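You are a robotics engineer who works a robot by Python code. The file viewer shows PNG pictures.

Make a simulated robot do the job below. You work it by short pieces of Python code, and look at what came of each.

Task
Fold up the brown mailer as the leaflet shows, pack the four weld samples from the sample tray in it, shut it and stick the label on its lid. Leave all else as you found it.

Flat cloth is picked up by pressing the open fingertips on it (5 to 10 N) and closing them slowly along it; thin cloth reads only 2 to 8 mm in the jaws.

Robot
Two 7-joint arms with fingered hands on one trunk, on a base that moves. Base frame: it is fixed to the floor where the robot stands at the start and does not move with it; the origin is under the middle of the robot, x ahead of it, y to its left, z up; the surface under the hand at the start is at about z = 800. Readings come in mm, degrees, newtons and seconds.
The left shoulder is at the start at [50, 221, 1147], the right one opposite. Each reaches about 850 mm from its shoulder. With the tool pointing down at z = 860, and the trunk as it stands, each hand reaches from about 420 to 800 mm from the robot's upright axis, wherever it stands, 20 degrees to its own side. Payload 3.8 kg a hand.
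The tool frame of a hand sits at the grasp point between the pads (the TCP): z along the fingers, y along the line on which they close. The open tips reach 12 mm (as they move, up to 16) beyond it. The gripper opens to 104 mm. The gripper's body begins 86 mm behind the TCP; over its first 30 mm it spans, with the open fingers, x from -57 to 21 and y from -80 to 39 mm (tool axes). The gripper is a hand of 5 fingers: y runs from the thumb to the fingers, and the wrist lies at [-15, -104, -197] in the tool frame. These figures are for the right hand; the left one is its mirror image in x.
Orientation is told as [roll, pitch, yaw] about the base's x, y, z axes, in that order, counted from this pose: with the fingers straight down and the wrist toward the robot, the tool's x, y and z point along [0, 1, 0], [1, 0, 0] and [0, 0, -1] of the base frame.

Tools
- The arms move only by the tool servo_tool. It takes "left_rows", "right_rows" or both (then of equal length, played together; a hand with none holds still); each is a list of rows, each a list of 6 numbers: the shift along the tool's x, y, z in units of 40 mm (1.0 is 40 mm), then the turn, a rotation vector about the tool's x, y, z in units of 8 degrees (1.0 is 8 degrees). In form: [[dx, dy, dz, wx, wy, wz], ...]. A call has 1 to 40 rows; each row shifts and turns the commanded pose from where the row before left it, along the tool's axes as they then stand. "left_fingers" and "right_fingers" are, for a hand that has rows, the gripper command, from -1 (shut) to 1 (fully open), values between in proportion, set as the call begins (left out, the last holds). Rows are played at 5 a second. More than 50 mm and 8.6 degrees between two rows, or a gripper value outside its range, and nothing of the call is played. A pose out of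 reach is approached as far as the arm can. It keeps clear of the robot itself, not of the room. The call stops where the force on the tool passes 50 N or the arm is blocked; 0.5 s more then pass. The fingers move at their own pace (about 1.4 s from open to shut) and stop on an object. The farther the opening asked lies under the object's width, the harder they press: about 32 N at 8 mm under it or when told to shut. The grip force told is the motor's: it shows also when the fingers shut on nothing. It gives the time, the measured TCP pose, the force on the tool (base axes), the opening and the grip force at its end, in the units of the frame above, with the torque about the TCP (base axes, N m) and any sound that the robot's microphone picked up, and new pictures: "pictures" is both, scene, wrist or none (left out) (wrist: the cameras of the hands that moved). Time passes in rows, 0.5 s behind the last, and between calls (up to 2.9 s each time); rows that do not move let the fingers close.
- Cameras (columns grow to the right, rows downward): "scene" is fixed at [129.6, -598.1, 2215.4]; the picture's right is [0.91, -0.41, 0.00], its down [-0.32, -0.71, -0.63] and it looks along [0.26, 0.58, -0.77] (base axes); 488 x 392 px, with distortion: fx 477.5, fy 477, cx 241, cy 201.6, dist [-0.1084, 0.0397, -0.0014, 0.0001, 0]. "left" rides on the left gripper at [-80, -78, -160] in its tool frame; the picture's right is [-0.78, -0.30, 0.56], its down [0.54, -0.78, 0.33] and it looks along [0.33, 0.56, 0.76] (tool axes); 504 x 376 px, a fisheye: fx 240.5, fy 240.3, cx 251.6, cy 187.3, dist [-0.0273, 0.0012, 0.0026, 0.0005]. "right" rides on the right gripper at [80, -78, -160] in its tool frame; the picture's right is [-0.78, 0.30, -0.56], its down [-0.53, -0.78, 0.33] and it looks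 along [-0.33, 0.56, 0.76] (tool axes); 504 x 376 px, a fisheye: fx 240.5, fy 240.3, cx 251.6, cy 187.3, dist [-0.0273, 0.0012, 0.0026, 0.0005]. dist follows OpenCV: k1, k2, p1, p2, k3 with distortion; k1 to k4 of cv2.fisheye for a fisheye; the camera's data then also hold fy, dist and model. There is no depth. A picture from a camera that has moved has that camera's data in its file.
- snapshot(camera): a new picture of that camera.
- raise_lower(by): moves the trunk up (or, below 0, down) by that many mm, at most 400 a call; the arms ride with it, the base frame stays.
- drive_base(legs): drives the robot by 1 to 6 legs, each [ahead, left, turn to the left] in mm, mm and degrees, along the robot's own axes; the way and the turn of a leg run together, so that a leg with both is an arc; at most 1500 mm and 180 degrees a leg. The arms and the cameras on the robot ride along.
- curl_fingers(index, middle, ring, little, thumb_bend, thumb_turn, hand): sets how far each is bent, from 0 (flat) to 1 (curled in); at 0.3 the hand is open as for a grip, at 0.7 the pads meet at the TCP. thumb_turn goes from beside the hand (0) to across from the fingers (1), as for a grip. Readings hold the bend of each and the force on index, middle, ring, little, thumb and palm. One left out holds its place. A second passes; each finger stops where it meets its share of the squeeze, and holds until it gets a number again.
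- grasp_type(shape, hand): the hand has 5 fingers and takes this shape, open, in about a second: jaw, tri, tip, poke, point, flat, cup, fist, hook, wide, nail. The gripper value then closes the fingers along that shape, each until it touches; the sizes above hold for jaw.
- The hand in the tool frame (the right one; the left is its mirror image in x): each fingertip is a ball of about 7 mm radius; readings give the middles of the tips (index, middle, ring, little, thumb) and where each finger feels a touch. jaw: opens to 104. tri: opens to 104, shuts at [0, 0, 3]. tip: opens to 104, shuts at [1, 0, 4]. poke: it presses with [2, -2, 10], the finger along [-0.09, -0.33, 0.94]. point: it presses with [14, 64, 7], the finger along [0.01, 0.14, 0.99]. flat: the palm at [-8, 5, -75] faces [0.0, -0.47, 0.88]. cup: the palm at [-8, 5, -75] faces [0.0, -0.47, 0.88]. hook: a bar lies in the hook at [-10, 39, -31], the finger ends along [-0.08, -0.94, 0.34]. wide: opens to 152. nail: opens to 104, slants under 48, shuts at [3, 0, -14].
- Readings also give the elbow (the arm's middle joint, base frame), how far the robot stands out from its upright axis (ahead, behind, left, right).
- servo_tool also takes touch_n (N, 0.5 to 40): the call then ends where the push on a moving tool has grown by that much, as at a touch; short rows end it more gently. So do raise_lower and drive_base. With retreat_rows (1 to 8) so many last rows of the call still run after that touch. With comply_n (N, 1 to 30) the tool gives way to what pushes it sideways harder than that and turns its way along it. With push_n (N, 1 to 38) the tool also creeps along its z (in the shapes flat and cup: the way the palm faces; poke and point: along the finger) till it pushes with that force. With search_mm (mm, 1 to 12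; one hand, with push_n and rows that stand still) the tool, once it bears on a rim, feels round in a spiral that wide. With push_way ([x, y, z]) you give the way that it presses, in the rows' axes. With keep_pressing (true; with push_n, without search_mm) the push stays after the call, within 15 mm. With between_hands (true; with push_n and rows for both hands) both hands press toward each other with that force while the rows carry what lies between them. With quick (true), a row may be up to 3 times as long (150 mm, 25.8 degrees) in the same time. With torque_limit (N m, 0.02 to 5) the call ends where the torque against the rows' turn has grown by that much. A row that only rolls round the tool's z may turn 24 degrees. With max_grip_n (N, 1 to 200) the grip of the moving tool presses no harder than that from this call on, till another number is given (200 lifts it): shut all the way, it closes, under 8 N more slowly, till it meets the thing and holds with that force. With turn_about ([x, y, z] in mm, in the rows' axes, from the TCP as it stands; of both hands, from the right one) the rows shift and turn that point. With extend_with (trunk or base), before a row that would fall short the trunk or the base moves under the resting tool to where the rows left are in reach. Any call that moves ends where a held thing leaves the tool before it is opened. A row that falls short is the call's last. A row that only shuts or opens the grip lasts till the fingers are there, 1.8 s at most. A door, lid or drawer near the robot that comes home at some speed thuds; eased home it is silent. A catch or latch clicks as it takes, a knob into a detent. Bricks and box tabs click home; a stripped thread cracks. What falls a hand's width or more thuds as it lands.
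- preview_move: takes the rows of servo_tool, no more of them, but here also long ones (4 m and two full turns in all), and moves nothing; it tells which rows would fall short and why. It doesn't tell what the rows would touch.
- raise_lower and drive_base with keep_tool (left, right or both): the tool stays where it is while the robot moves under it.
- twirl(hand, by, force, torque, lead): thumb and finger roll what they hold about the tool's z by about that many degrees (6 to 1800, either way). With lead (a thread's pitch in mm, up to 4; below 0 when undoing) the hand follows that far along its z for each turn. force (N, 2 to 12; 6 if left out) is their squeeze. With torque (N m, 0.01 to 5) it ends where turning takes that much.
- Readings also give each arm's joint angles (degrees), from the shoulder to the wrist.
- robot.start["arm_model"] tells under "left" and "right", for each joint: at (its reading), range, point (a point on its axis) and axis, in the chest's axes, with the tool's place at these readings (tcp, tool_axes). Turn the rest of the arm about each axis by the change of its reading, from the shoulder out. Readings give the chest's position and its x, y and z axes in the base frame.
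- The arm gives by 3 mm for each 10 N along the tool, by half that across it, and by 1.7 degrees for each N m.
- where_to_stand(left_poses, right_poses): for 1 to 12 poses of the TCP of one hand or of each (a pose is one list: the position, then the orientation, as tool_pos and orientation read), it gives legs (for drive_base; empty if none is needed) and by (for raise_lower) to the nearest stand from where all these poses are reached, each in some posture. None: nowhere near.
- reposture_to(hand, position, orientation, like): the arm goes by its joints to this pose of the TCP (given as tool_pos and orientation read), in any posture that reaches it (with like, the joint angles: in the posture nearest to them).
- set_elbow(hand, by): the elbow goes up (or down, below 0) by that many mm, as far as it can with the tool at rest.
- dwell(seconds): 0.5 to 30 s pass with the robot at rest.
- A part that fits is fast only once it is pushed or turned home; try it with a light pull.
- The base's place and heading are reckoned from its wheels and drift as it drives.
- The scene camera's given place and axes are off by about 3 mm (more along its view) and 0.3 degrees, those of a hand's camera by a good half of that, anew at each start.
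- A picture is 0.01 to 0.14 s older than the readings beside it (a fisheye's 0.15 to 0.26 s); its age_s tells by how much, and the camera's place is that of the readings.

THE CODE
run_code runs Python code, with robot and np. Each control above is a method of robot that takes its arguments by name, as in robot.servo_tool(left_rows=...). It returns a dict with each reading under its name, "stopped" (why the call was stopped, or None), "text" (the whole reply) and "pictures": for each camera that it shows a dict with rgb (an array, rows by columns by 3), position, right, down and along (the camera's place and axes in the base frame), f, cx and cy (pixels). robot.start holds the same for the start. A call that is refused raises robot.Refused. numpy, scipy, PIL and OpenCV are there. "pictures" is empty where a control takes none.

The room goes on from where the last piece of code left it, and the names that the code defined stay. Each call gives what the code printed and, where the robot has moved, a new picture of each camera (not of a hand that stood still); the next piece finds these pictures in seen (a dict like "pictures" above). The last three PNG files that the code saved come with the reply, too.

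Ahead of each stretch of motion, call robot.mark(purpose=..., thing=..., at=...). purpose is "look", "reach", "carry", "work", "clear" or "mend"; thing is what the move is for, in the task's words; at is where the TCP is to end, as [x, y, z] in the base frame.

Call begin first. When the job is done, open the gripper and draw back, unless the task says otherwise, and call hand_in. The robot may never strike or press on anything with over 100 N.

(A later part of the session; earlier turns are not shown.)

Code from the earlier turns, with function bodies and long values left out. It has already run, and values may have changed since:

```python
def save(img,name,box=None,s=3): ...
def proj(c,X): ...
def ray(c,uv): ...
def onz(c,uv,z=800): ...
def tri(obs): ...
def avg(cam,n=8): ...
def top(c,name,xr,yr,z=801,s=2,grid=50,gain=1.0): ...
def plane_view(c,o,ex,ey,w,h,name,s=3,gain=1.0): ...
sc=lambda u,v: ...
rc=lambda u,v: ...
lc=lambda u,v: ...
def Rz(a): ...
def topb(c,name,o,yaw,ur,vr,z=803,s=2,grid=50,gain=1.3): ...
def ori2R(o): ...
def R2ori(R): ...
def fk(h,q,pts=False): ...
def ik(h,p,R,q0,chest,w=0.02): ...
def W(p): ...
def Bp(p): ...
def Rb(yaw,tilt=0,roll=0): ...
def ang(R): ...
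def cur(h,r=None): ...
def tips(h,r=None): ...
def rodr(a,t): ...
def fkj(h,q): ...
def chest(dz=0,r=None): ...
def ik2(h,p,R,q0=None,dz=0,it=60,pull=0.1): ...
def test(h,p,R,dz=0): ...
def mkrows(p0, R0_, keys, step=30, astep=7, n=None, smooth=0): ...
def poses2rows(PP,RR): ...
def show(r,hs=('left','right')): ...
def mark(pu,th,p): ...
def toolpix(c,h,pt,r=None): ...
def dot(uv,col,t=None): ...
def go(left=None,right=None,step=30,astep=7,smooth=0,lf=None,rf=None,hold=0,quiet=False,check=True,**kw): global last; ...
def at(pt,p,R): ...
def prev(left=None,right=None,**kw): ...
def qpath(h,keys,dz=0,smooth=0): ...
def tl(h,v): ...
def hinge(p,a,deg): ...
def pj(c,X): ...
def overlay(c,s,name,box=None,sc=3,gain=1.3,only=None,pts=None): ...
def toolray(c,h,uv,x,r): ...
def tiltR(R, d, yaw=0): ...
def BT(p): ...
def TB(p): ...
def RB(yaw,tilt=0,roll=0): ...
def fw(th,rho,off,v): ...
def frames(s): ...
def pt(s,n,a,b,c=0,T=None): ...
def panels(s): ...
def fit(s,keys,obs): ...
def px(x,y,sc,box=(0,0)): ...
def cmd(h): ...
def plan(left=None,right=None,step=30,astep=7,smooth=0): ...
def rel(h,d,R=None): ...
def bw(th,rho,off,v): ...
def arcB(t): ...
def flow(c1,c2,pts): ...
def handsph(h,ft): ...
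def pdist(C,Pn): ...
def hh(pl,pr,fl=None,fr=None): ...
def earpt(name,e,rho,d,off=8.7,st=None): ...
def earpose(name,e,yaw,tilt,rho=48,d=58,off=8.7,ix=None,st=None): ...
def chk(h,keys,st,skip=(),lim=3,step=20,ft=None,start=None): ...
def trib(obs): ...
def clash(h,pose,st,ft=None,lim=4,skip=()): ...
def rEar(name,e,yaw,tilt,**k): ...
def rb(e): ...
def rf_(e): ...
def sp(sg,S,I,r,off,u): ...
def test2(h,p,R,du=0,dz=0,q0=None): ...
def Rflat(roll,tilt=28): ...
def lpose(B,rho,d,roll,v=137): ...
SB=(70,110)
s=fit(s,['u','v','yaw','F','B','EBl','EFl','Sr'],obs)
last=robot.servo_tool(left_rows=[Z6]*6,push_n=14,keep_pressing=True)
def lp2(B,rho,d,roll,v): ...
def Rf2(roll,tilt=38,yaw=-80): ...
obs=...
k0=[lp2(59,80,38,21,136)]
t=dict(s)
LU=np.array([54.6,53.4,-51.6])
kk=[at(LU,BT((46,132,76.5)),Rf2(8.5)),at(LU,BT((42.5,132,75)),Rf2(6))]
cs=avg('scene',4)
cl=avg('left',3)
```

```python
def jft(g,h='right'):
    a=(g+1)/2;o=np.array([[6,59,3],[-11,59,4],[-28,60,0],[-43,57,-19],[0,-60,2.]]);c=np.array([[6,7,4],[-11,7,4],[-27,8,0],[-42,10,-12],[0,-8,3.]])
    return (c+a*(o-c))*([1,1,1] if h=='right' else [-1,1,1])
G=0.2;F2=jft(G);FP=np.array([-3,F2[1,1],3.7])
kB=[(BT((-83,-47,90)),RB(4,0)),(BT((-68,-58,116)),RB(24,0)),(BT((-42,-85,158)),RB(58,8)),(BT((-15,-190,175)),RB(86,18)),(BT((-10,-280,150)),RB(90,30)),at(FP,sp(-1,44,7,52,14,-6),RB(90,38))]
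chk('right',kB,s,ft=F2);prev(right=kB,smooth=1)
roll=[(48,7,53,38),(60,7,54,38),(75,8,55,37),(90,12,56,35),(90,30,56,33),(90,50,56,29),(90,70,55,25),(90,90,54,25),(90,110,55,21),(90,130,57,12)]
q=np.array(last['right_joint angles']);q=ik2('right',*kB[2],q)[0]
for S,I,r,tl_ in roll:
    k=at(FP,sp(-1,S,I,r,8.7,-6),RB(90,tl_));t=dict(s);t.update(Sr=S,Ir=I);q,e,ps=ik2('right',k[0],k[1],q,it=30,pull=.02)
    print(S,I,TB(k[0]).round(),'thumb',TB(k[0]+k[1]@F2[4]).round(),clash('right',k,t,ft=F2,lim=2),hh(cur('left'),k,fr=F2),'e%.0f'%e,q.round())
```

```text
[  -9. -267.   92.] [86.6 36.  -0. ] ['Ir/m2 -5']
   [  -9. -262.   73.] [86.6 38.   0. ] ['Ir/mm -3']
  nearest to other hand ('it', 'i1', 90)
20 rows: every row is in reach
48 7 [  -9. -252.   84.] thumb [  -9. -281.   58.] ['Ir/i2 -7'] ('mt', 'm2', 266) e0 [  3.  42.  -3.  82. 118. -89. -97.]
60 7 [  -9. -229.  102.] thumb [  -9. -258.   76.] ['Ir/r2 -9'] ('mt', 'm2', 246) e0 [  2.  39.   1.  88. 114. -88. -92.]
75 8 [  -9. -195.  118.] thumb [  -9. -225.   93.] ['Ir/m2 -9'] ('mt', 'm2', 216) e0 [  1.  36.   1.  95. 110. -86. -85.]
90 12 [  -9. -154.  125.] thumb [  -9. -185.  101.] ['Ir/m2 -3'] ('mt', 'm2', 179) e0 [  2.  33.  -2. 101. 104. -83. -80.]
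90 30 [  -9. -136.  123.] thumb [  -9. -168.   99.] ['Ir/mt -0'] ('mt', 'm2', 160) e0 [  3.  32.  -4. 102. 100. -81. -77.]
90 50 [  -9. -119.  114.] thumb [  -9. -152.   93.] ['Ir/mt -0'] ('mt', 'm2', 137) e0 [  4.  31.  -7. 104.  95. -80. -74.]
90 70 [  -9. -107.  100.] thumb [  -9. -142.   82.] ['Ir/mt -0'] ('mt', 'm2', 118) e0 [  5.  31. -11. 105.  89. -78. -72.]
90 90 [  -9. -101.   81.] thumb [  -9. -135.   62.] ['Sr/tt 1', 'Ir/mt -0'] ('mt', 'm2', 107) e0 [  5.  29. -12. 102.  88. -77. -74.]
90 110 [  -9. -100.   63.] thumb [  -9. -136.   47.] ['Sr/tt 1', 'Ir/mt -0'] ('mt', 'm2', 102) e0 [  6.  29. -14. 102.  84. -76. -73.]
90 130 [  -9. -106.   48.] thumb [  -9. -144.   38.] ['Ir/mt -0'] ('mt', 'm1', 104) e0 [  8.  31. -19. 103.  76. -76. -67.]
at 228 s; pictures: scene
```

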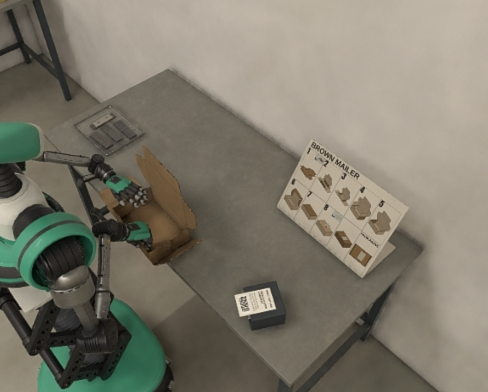

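```python
kB=[rel('right',(0,0,1.5))+(1,),(BT((-83,-47,90)),RB(4,0)),(BT((-68,-58,116)),RB(24,0)),(BT((-42,-85,158)),RB(58,8)),(BT((-15,-190,175)),RB(86,18)),(BT((-10,-288,150)),RB(90,30)),at(FP,sp(-1,44,7,52,26,-6),RB(90,38))]
chk('right',kB[3:],s,ft=F2,start=kB[2])
mark('reach','mailer right side wall',kB[-1][0])
go(right=kB,rf=G,smooth=1)
show(last,['left']);print(last['right_fingertips'])
cs=avg('scene',4);cl=avg('left',3);cr=avg('right',4)
overlay(cs,s,'a.png',box=(70,110,270,310),sc=5);overlay(cl,s,'b.png',sc=2);overlay(cr,s,'c.png',sc=2)
```

```text
[  -9. -276.   85.] [86.6 36.2  0. ] ['Ir/m2 2']
  nearest to other hand ('mt', 'i2', 94)
t 232.8 stopped None
right [-183.6 -273.8   64.1] [86.9 38.  -0.3] F [ 0.3 -0.2  0.7] gap 62.7 ff [0.0, 0.0, 0.1, 0.0, 0.1, 0.1] q [4, 43, -4, 76, 118, -91, -102]
t 232.8 stopped None
left [-169.6  128.4    6.8] [-79.6  37.2  -6.4] F [-1.1  1.7 12.7] gap 0.4 ff [0.0, 0.0, 0.0, 6.9, 6.3, 0.0] q [24, 51, -55, 80, 145, -56, -110]
[[6.3, 37.5, 3.6], [-11.2, 38.1, 4.7], [-27.7, 38.2, 0.0], [-43.3, 40.5, -12.4], [-0.6, -39.8, 3.1]]
at 233 s; pictures: scene, right, left, a.png, b.png, c.png
```

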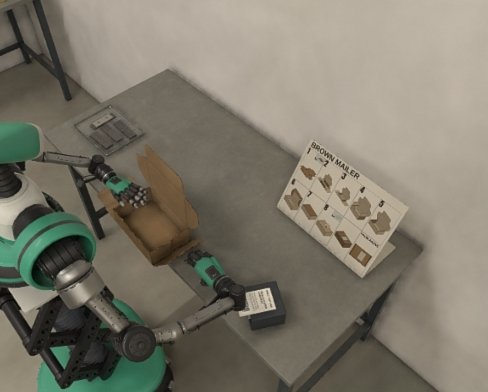

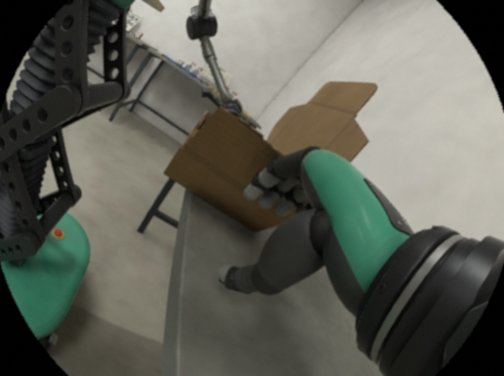

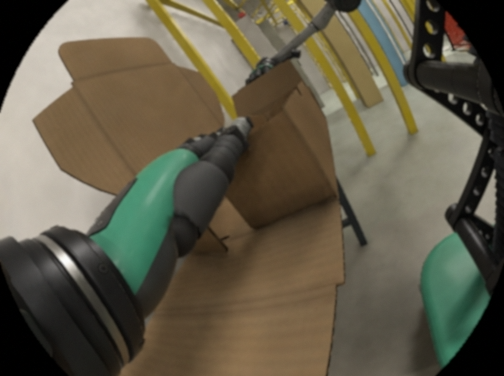

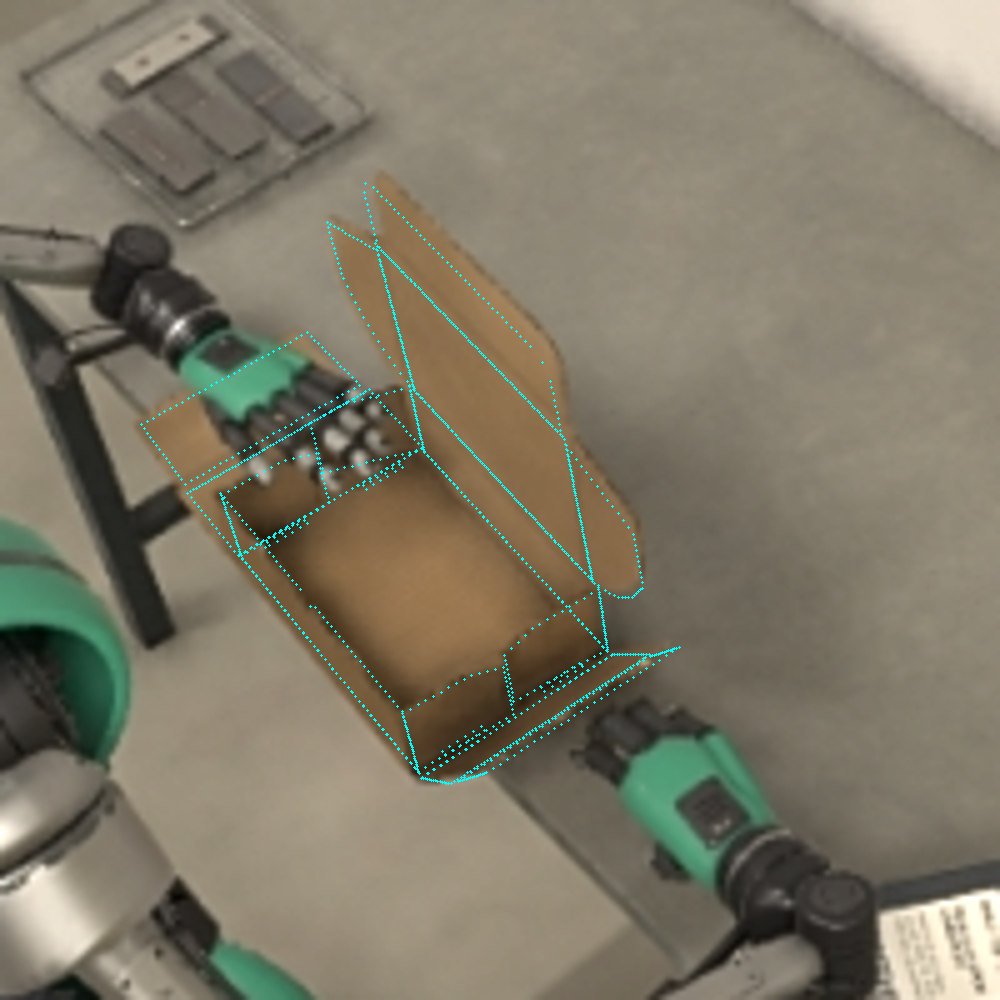

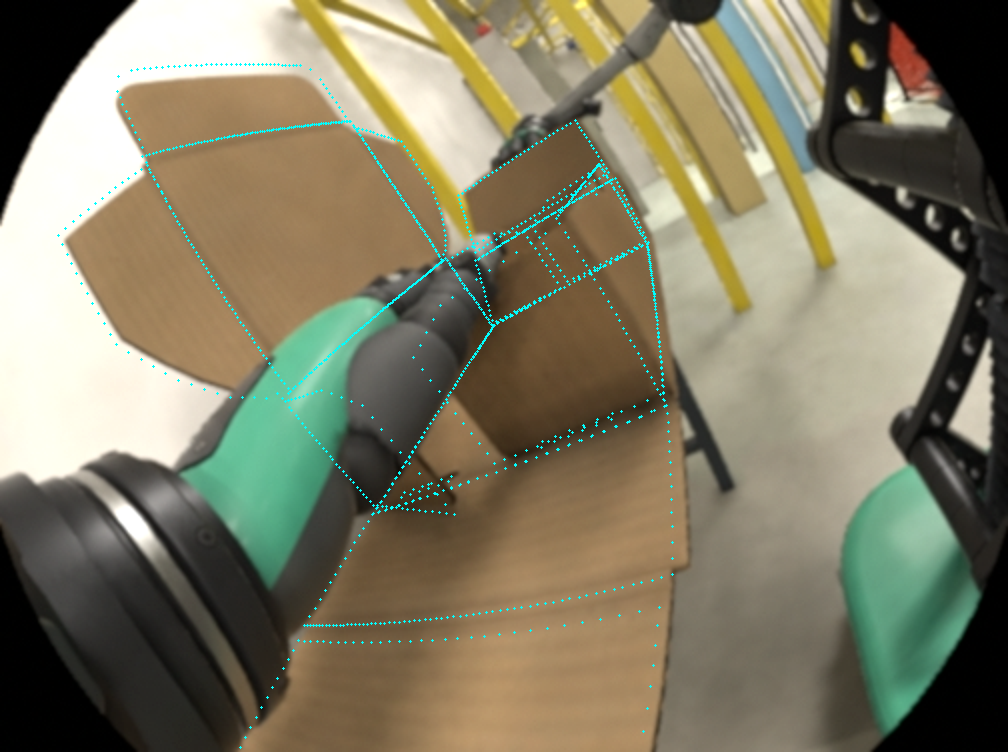

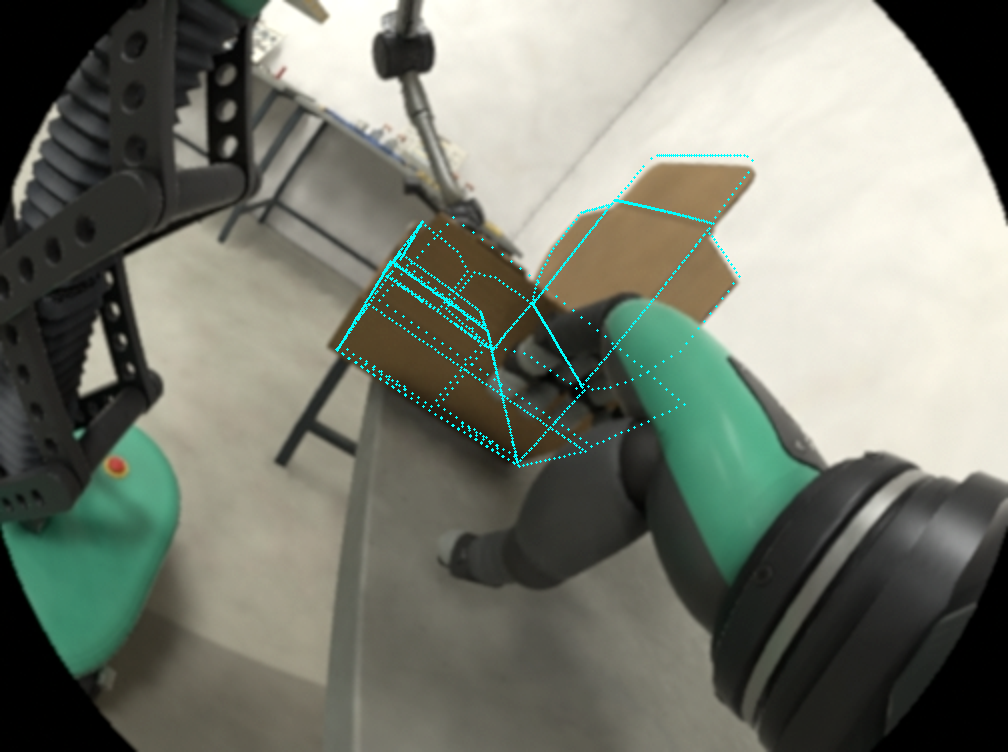

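```python
print(last.get('left_touch'),[TB(cur('left')[0]+cur('left')[1]@np.array(x)).round(1) for x in last['left_touch'] if x])
obs=[(cl,px(689,565,2),('Sl',-82,202)),(cl,px(655,238,2),('F',-159,121)),(cl,px(679,398,2),('Sl',-82,125)),(cl,px(510,459,2),('EFl',-84,199)),(cl,px(455,500,2),('EBl',84,199)),(cl,px(148,170,2),('L',318,111)),(cl,px(581,121,2),('Ir',-76,-286)),(cl,px(458,474,2),('base',26,119,1.5)),
(cr,px(330,345,2),('Sr',-82,-125)),(cr,px(516,466,2),('Sr',82,-125)),(cr,px(445,216,2),('Ir',-76,-286)),(cr,px(712,232,2),('L',318,-111)),
(cs,px(388,240,5,SB),('L',318,111)),(cs,px(568,432,5,SB),('L',318,-111)),(cs,px(415,780,5,SB),('Sr',-82,-125))]
t1=fit(s,['u','v','yaw','F','B','EBl','EFl','Sr'],obs)
t=fit(s,['u','v','yaw','F','B','EBl','EFl','Sr','pitch','z','roll'],obs)
overlay(cl,t,'b.png',box=(150,30,400,330),sc=3.3);overlay(cl,None,'a.png',box=(150,30,400,330),sc=3.3,gain=1.6);overlay(cr,None,'c.png',box=(140,60,400,260),sc=4,gain=1.6)
```

```text
[None, None, None, [54.2, 53.2, -54.0], [-37.0, 41.7, -49.0]] [array([ 42.4, 133.7,  76.9]), array([-49.1, 123.9,  74.1])]
{'u': -162.3, 'v': -9.0, 'yaw': -3.5, 'F': 65.8, 'B': 87.1, 'EBl': 67.3, 'EFl': 47.5, 'Sr': 47.2} res [-2.3, -3.0, 2.6, -27.4, -2.2, -0.8, -10.2, 9.0, 0.7, 0.5, -0.6, -3.0, -0.7, -0.6, 0.1, -1.4, 0.3, 1.9, 0.2, 0.5, -0.4, 0.2, 4.3, -0.3, 0.7, 0.8, 1.7, 0.4, 0.9, 1.0]
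{'u': -160.1, 'v': -20.0, 'yaw': -3.5, 'F': 73.0, 'B': 85.2, 'EBl': 64.0, 'EFl': 67.1, 'Sr': 44.1, 'pitch': 2.5, 'z': -2.9, 'roll': -3.2} res [2.0, 0.8, -1.6, -8.7, 0.0, 6.2, -7.6, 1.9, 5.1, 3.7, -0.2, 1.3, 0.7, -1.5, 6.2, -1.6, 0.4, 5.7, 5.7, 1.9, -2.7, -1.5, 5.9, -3.6, 0.8, 1.5, 1.1, -1.4, 3.3, 2.5]
at 233 s; pictures: b.png, a.png, c.png
```

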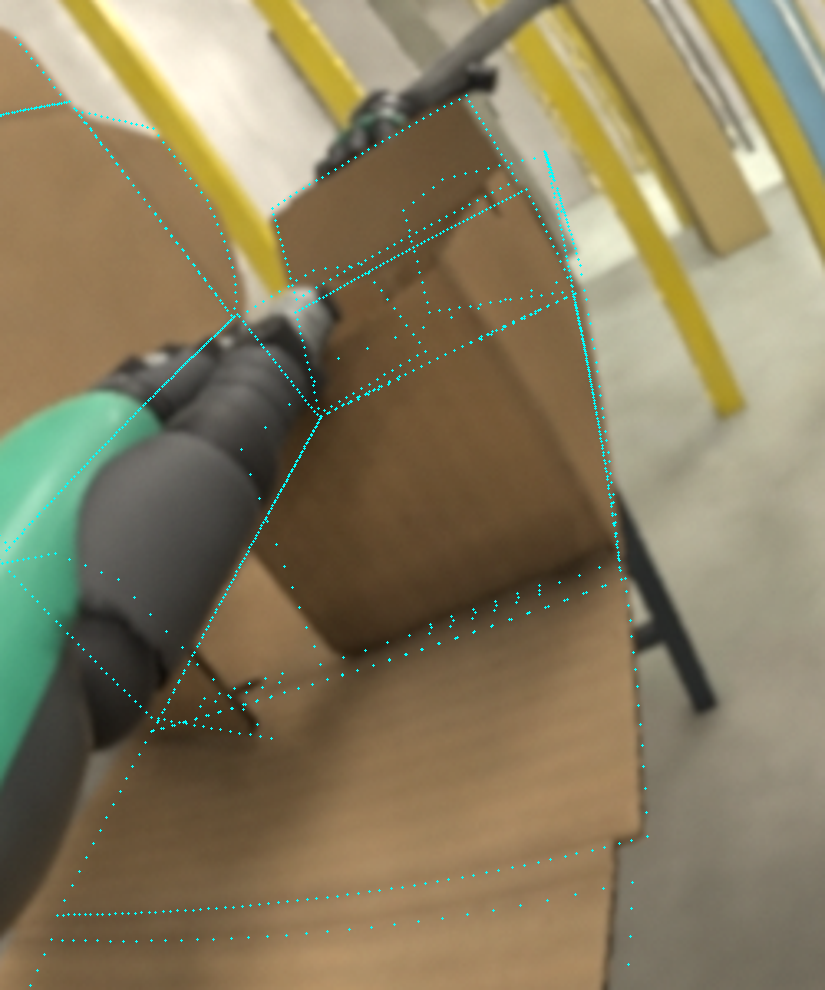

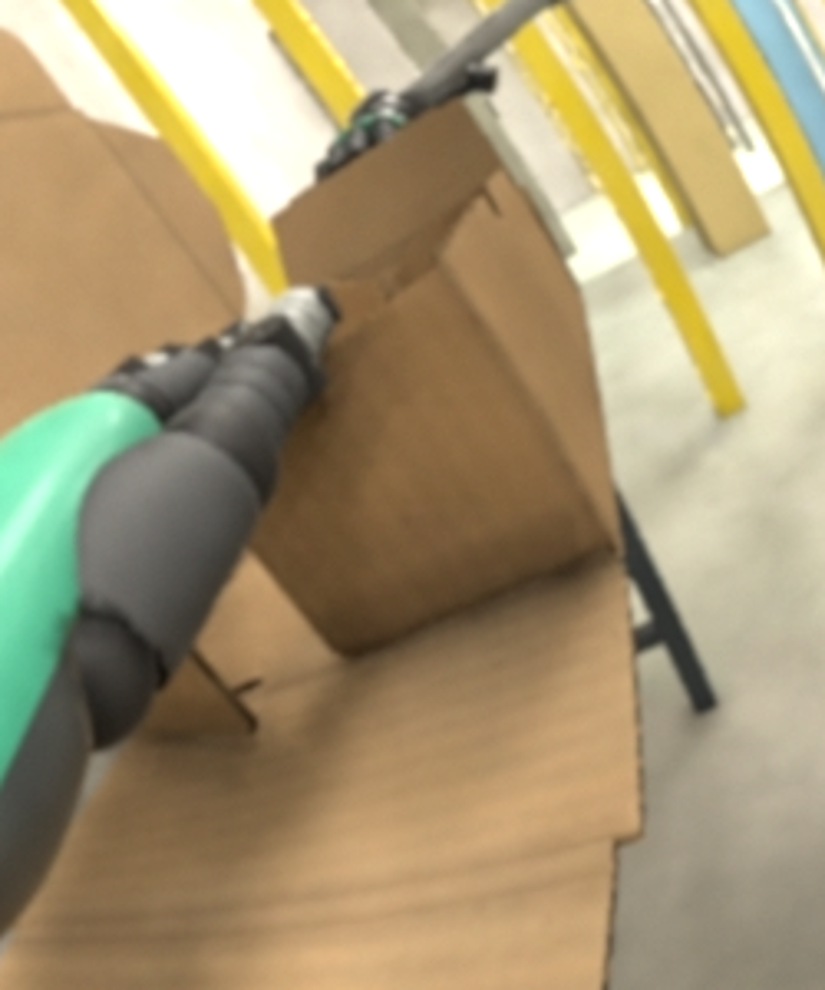

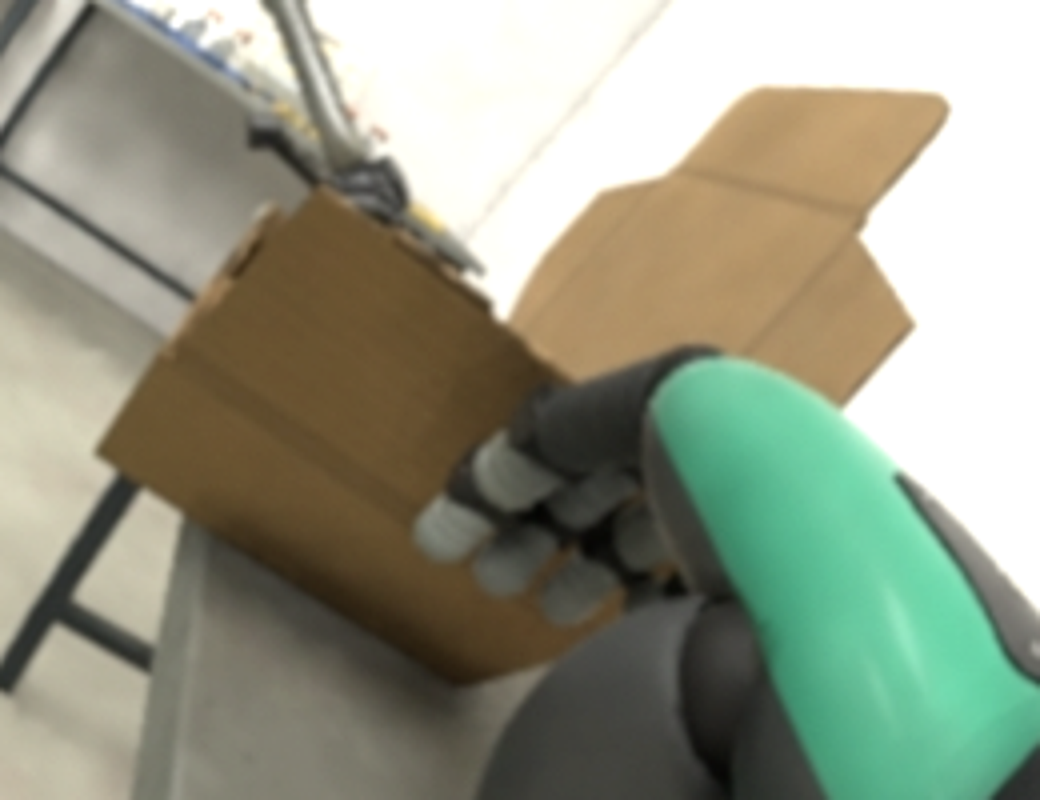

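```python
B1=(150,30);B2=(140,60)
obs=[(cl,px(643,835,3.3,B1),('Sl',-82,202)),(cl,px(440,258,3.3,B1),('F',-159,121)),(cl,px(624,553,3.3,B1),('Sl',-82,125)),(cl,px(345,657,3.3,B1),('EFl',-84,199)),(cl,px(255,730,3.3,B1),('EBl',84,199)),(cl,px(148,170,2),('L',318,111)),(cl,px(463,98,3.3,B1),('Ir',-76,-286)),(cl,px(262,682,3.3,B1),('base',26,119,1.5)),(cl,px(503,168,3.3,B1),('F',-159,-121)),(cl,px(580,285,3.3,B1),('Sr',-82,-125)),
(cr,px(97,453,4,B2),('Sr',-82,-125)),(cr,px(462,687,4,B2),('Sr',82,-125)),(cr,px(322,187,4,B2),('Ir',-76,-286)),(cr,px(862,222,4,B2),('L',318,-111)),(cr,px(272,203,4,B2),('F',-159,121)),
(cs,px(388,240,5,SB),('L',318,111)),(cs,px(568,432,5,SB),('L',318,-111)),(cs,px(415,780,5,SB),('Sr',-82,-125))]
t1=fit(s,['u','v','yaw','F','B','EBl','EFl','Sr'],obs)
t=fit(s,['u','v','yaw','F','B','EBl','EFl','Sr','pitch','z','roll'],obs)
overlay(cl,t,'b.png',box=(150,30,400,330),sc=3.3);overlay(cs,None,'a.png',box=(90,160,220,280),sc=8,gain=1.5)
```

```text
{'u': -164.1, 'v': -6.5, 'yaw': -3.6, 'F': 91.4, 'B': 86.7, 'EBl': 67.1, 'EFl': 90.3, 'Sr': 47.2} res [0.1, -0.4, -0.8, -1.8, 0.3, 1.7, -0.5, -0.2, 0.9, 0.7, -1.9, -2.7, 0.5, -0.4, 0.2, -0.0, -0.7, -0.2, 1.4, 3.3, 0.2, -0.4, 1.4, 0.3, -0.8, -0.6, 3.7, -0.4, 2.3, -1.0, 0.3, 0.5, 1.1, 0.1, -0.0, 0.8]
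{'u': -164.2, 'v': -7.6, 'yaw': -3.8, 'F': 90.9, 'B': 87.1, 'EBl': 66.9, 'EFl': 89.9, 'Sr': 46.5, 'pitch': -0.4, 'z': -0.4, 'roll': -0.3} res [-0.3, -0.4, -0.4, -1.2, 0.2, 1.7, -0.4, -0.2, 2.2, 1.7, -1.5, -1.6, 0.4, -0.4, 1.1, 0.2, -0.7, -0.7, 1.3, 2.7, 0.1, -0.8, 1.2, 0.8, -0.5, -0.3, 3.5, -0.3, 2.2, -0.7, 0.5, 0.8, 1.1, 0.2, -0.0, 0.9]
at 233 s; pictures: b.png, a.png
```

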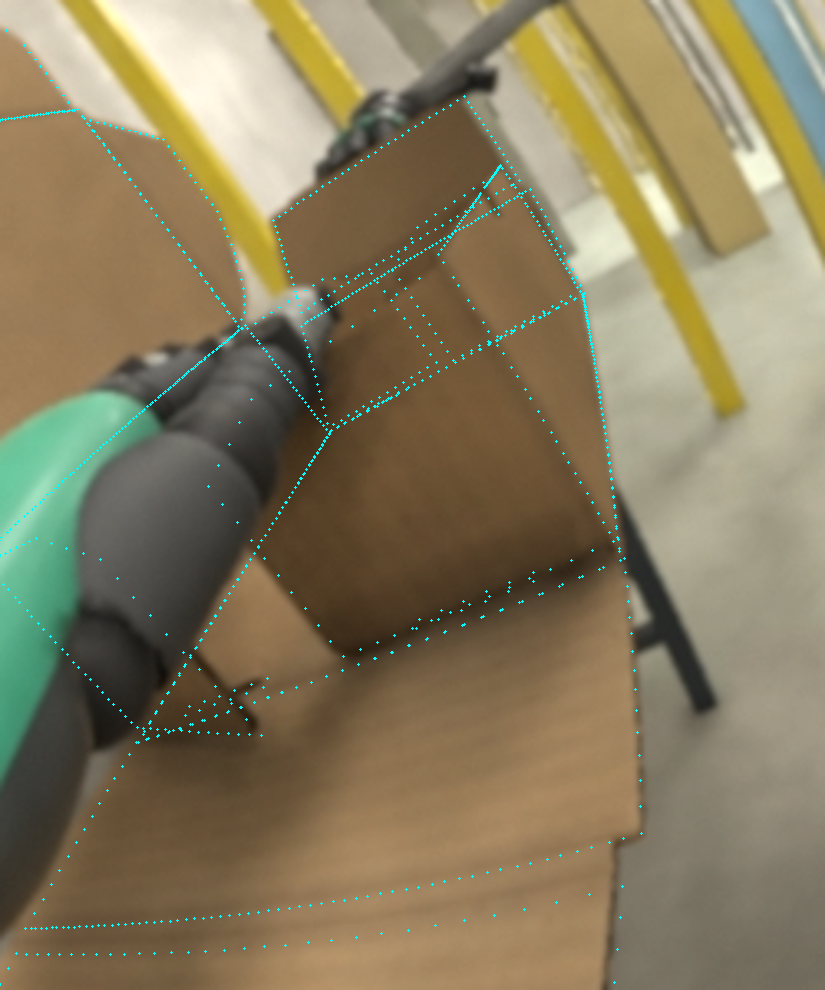

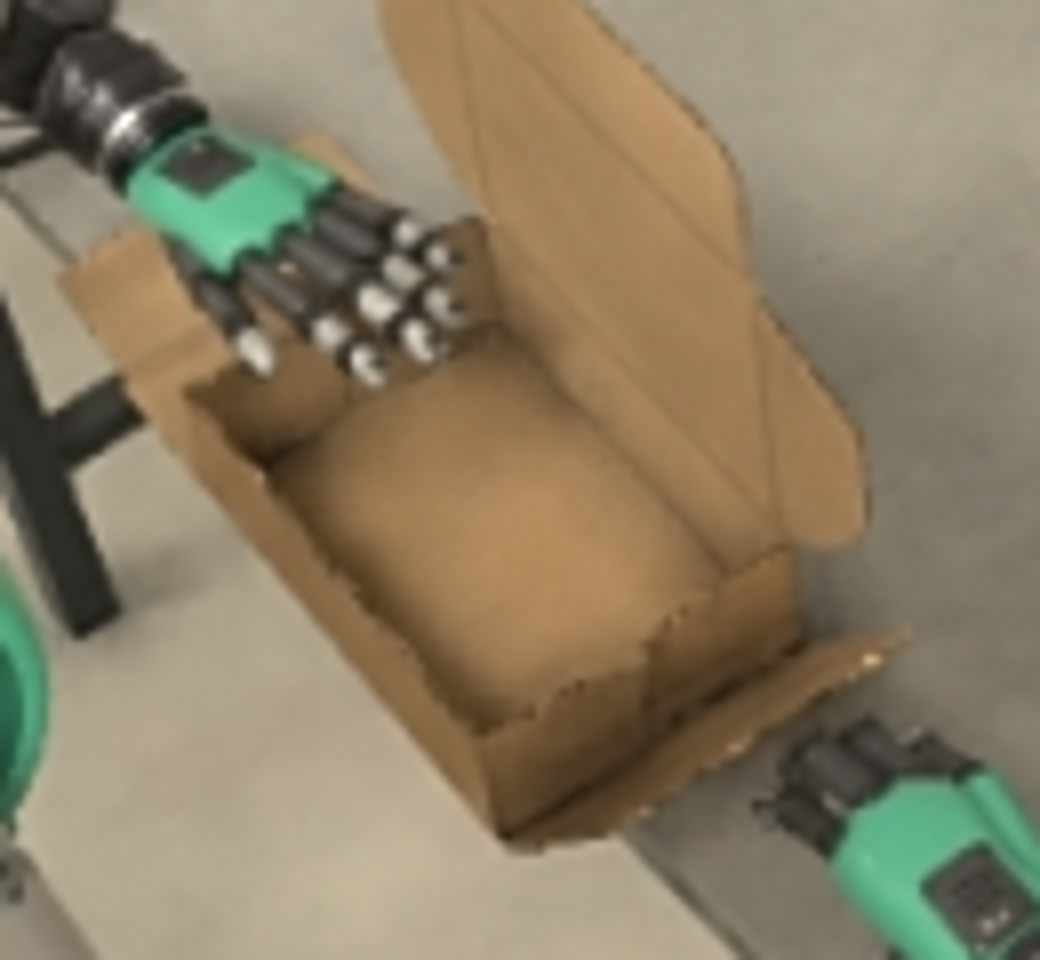

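```python
s=t1
def rk(S,I,r,tl_,sg=-1,u=-6,F=None): 
    return at(FP*[-sg,1,1],sp(sg,S,I,r,8.7,u),RB(-90*sg,tl_))
mark('work','mailer right side wall',rk(90,90,54,25)[0])
go(right=[rk(48,7,53,38),rk(60,7,54,38),rk(73,8,55,37)],step=18)
go(right=[rk(88,12,56,35),rk(90,30,56,33),rk(90,50,56,29),rk(90,70,55,25),rk(90,85,54,25)],step=10,touch_n=6,hold=2)
show(last,['left']);print(last.get('right_touch'))
t=dict(s);t.update(Sr=90,Ir=85)
cs=avg('scene',4);cl=avg('left',3);cr=avg('right',3)
overlay(cs,t,'a.png',box=(90,160,220,280),sc=8);overlay(cl,t,'b.png',box=(150,30,400,330),sc=3.3);overlay(cr,t,'c.png',box=(100,80,400,340),sc=3.5)
```

```text
t 234.4 stopped None
right [-185.  -206.3  116.8] [86.  37.1  0.4] F [-0.2  0.5 -0.7] gap 62.5 ff [0.0, 0.3, 0.1, 0.0, 0.0, 0.0] q [0, 44, -4, 96, 117, -80, -88]
t 240.0 stopped None
right [-179.8 -108.6   87.1] [86.6 25.4 -0. ] F [ 0.3 -1.6  2.1] gap 61.9 ff [0.0, 2.3, 0.0, 0.1, 0.0, 0.0] q [7, 40, -20, 104, 98, -67, -74]
  ! left_mean force: [-2.42, 0.48, 12.45]
  ! right_mean force: [0.47, -1.66, 2.53]
t 240.0 stopped None
left [-170.6  129.3    5.1] [-79.3  37.3  -7. ] F [-0.8  1.  13.5] gap 0.4 ff [0.0, 0.0, 0.1, 4.3, 9.1, 0.0] q [24, 51, -56, 80, 145, -56, -110]
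  ! left_mean force: [-2.42, 0.48, 12.45]
  ! right_mean force: [0.47, -1.66, 2.53]
[None, [-10.0, 38.3, 11.5], None, None, None]
at 240 s; pictures: scene, right, a.png, b.png, c.png
```

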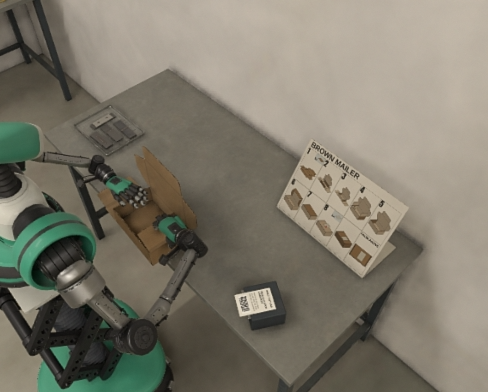

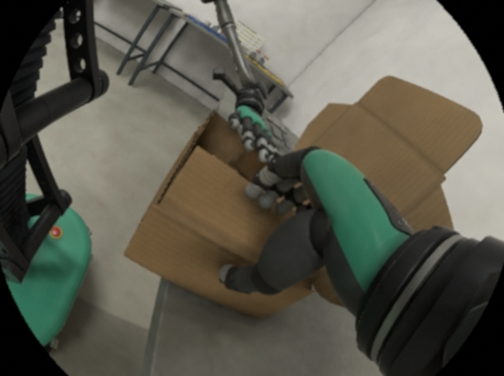

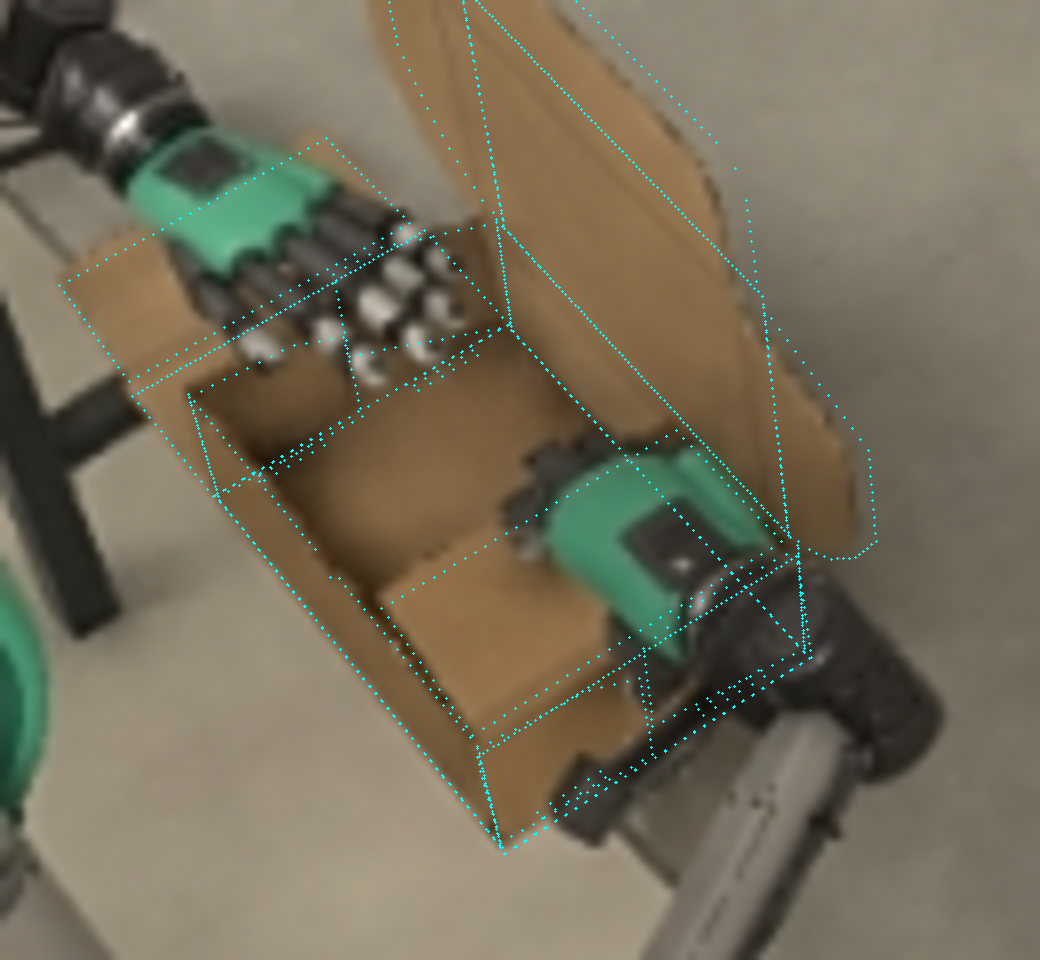

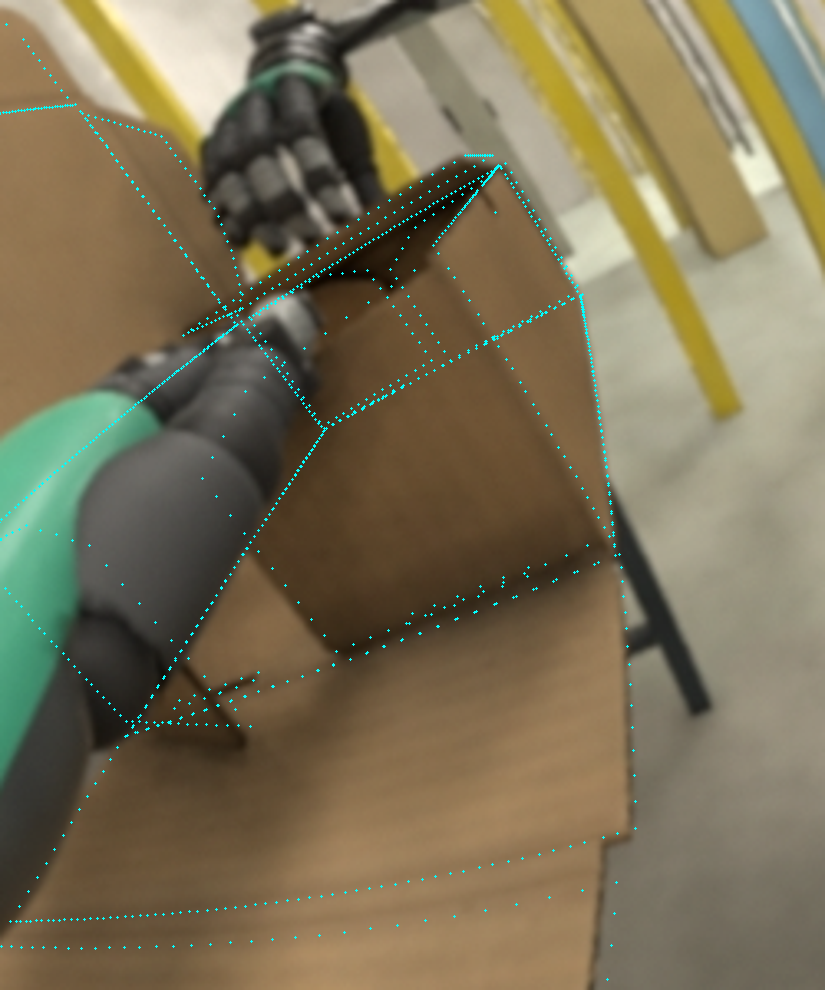

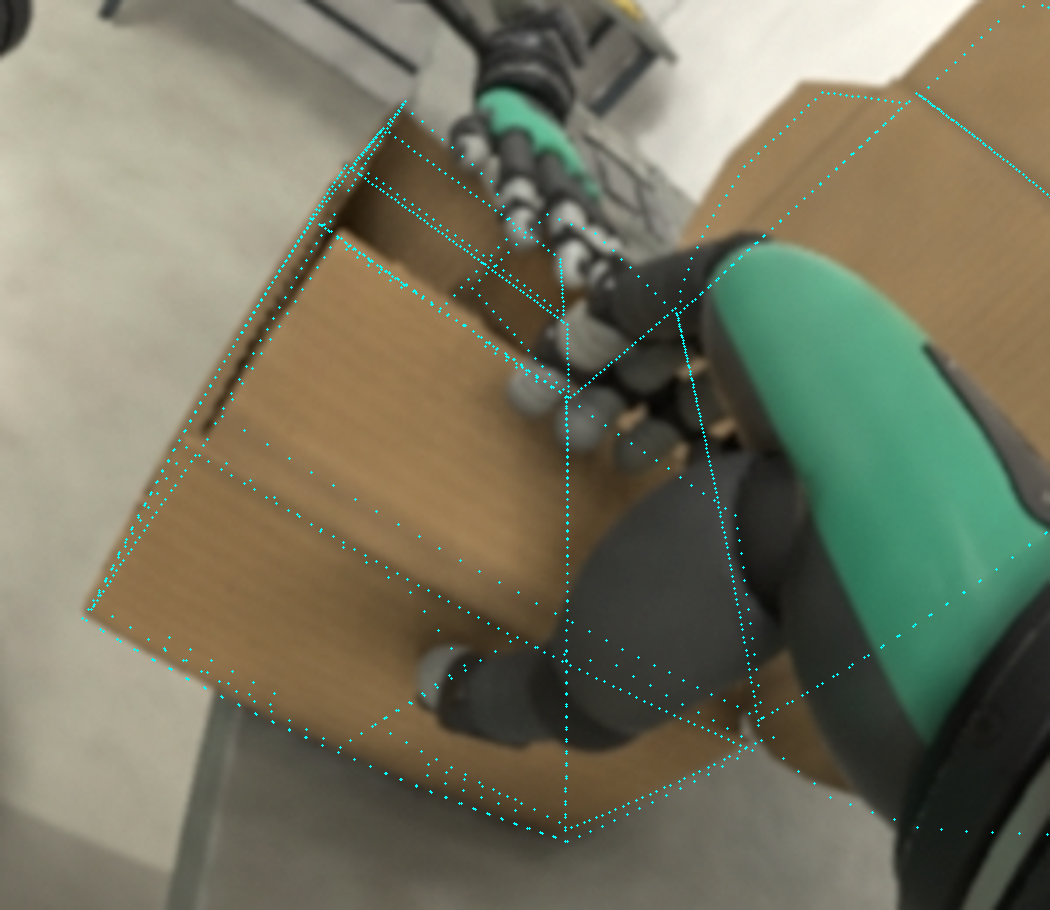

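```python
kk=[rk(90,97,54,25),rk(90,112,55,21),rk(90,130,56,12)]
mark('work','mailer right inner wall',kk[-1][0])
go(right=kk,step=8,touch_n=7,hold=2)
show(last,['left']);print(last.get('right_touch'),np.round([TB(x) for x in tips('right')]))
t=dict(s);t.update(Sr=88,Ir=132,B=89)
cs=avg('scene',4);cr=avg('right',3)
overlay(cs,t,'a.png',box=(90,160,220,280),sc=8);overlay(cr,t,'c.png',box=(100,80,400,340),sc=3.5,only=['Sr','str','Ir','F'])
```

```text
t 242.4 stopped None
right [-179.2 -113.2   49.6] [86.  11.7 -0.3] F [-0.2  0.1  2.3] gap 62.8 ff [1.0, 1.6, 0.0, 0.0, 0.1, 0.1] q [11, 41, -28, 106, 83, -66, -64]
  ! left_mean force: [-1.95, 0.12, 12.42]
  ! right_mean force: [-0.27, 0.76, 2.9]
t 242.4 stopped None
left [-170.3  127.6    5.2] [-79.3  37.1  -7. ] F [-2.5  1.5 12.9] gap 0.4 ff [0.0, 0.0, 0.1, 3.7, 9.0, 0.0] q [24, 51, -56, 80, 145, -56, -109]
  ! left_mean force: [-1.95, 0.12, 12.42]
  ! right_mean force: [-0.27, 0.76, 2.9]
[[7.1, 34.0, 8.2], [-11.2, 34.8, 8.2], None, None, None] [[ -14.  -69.   53.]
 [   3.  -69.   53.]
 [  20.  -70.   57.]
 [  35.  -71.   70.]
 [  -8. -146.   38.]]
at 242 s; pictures: scene, right, a.png, c.png
```

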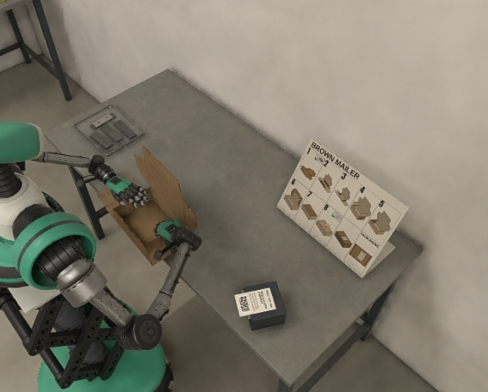

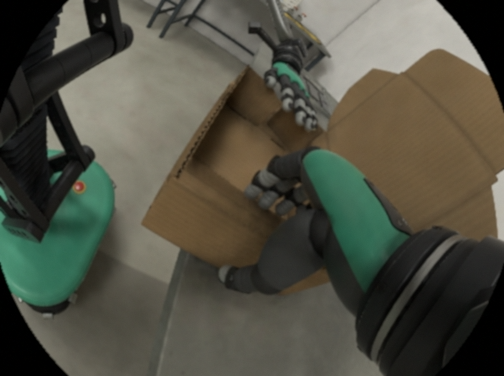

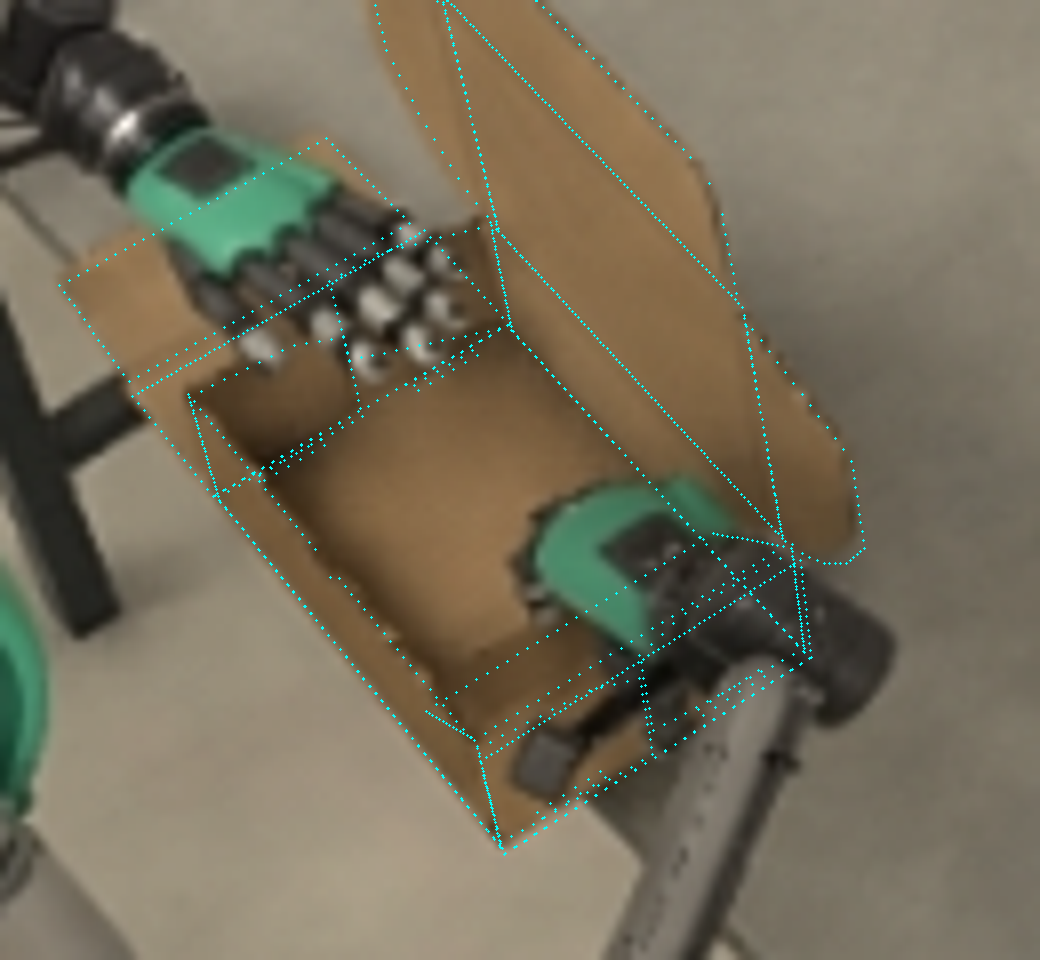

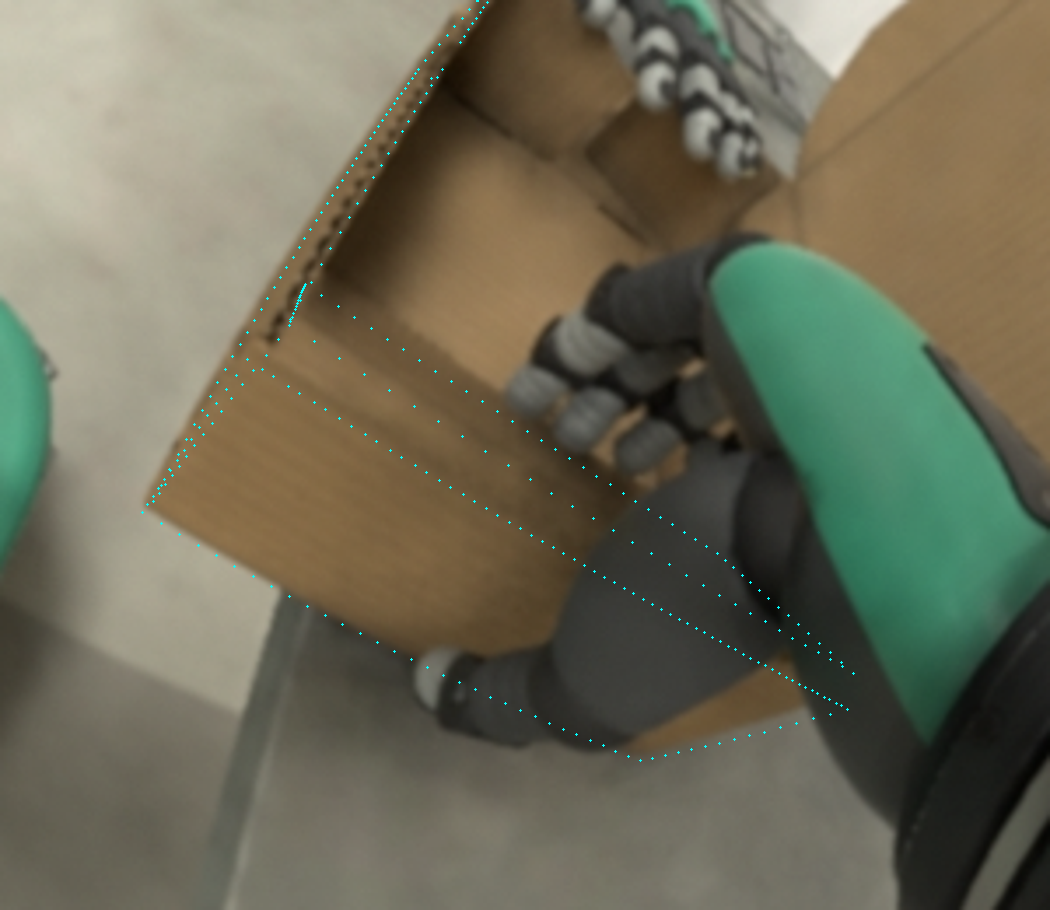

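```python
kk=[(BT((-9,-120.5,31)),RB(90,0))]
mark('work','mailer right inner wall',kk[-1][0])
go(right=kk,step=8,astep=4,rf=-1,hold=8,max_grip_n=30)
show(last,['left']);print(last.get('right_touch'),np.round([TB(x) for x in tips('right')]),last['right_gripper_force'])
print([l for l in last['text'].split('\n') if 'sound' in l.lower() or 'mic' in l.lower()])
t=dict(s);t.update(Sr=90,Ir=180,B=89)
cs=avg('scene',4);cr=avg('right',3);cl=avg('left',3)
overlay(cs,t,'a.png',box=(90,160,220,280),sc=8);overlay(cr,t,'c.png',box=(100,80,400,340),sc=3.5,only=['Sr','str','Ir','F'])
```

```text
t 245.1 stopped None
right [-180.5 -126.4   30.6] [86.6 -0.   0.1] F [-0.6  1.6  1.4] gap 46.1 ff [0.0, 0.4, 0.7, 0.6, 0.1, 0.0] q [16, 41, -34, 106, 72, -70, -56]
  ! left_mean force: [-1.87, -0.06, 14.08]
  ! right_mean force: [-0.71, 1.2, 1.34]
t 245.1 stopped None
left [-170.   127.5    5.4] [-79.4  37.3  -6.9] F [-1.7  1.5 12.7] gap 0.4 ff [0.0, 0.1, 0.0, 4.7, 8.7, 0.0] q [24, 51, -56, 80, 145, -56, -109]
  ! left_mean force: [-1.87, -0.06, 14.08]
  ! right_mean force: [-0.71, 1.2, 1.34]
[None, None, [-27.7, 30.7, 3.1], [-42.7, 23.9, -9.9], None] [[ -15.  -78.   27.]
 [   2.  -82.   27.]
 [  19.  -84.   31.]
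 [  34.  -92.   43.]
 [ -10. -138.   28.]] 0.1
[]
at 245 s; pictures: scene, right, a.png, c.png
```

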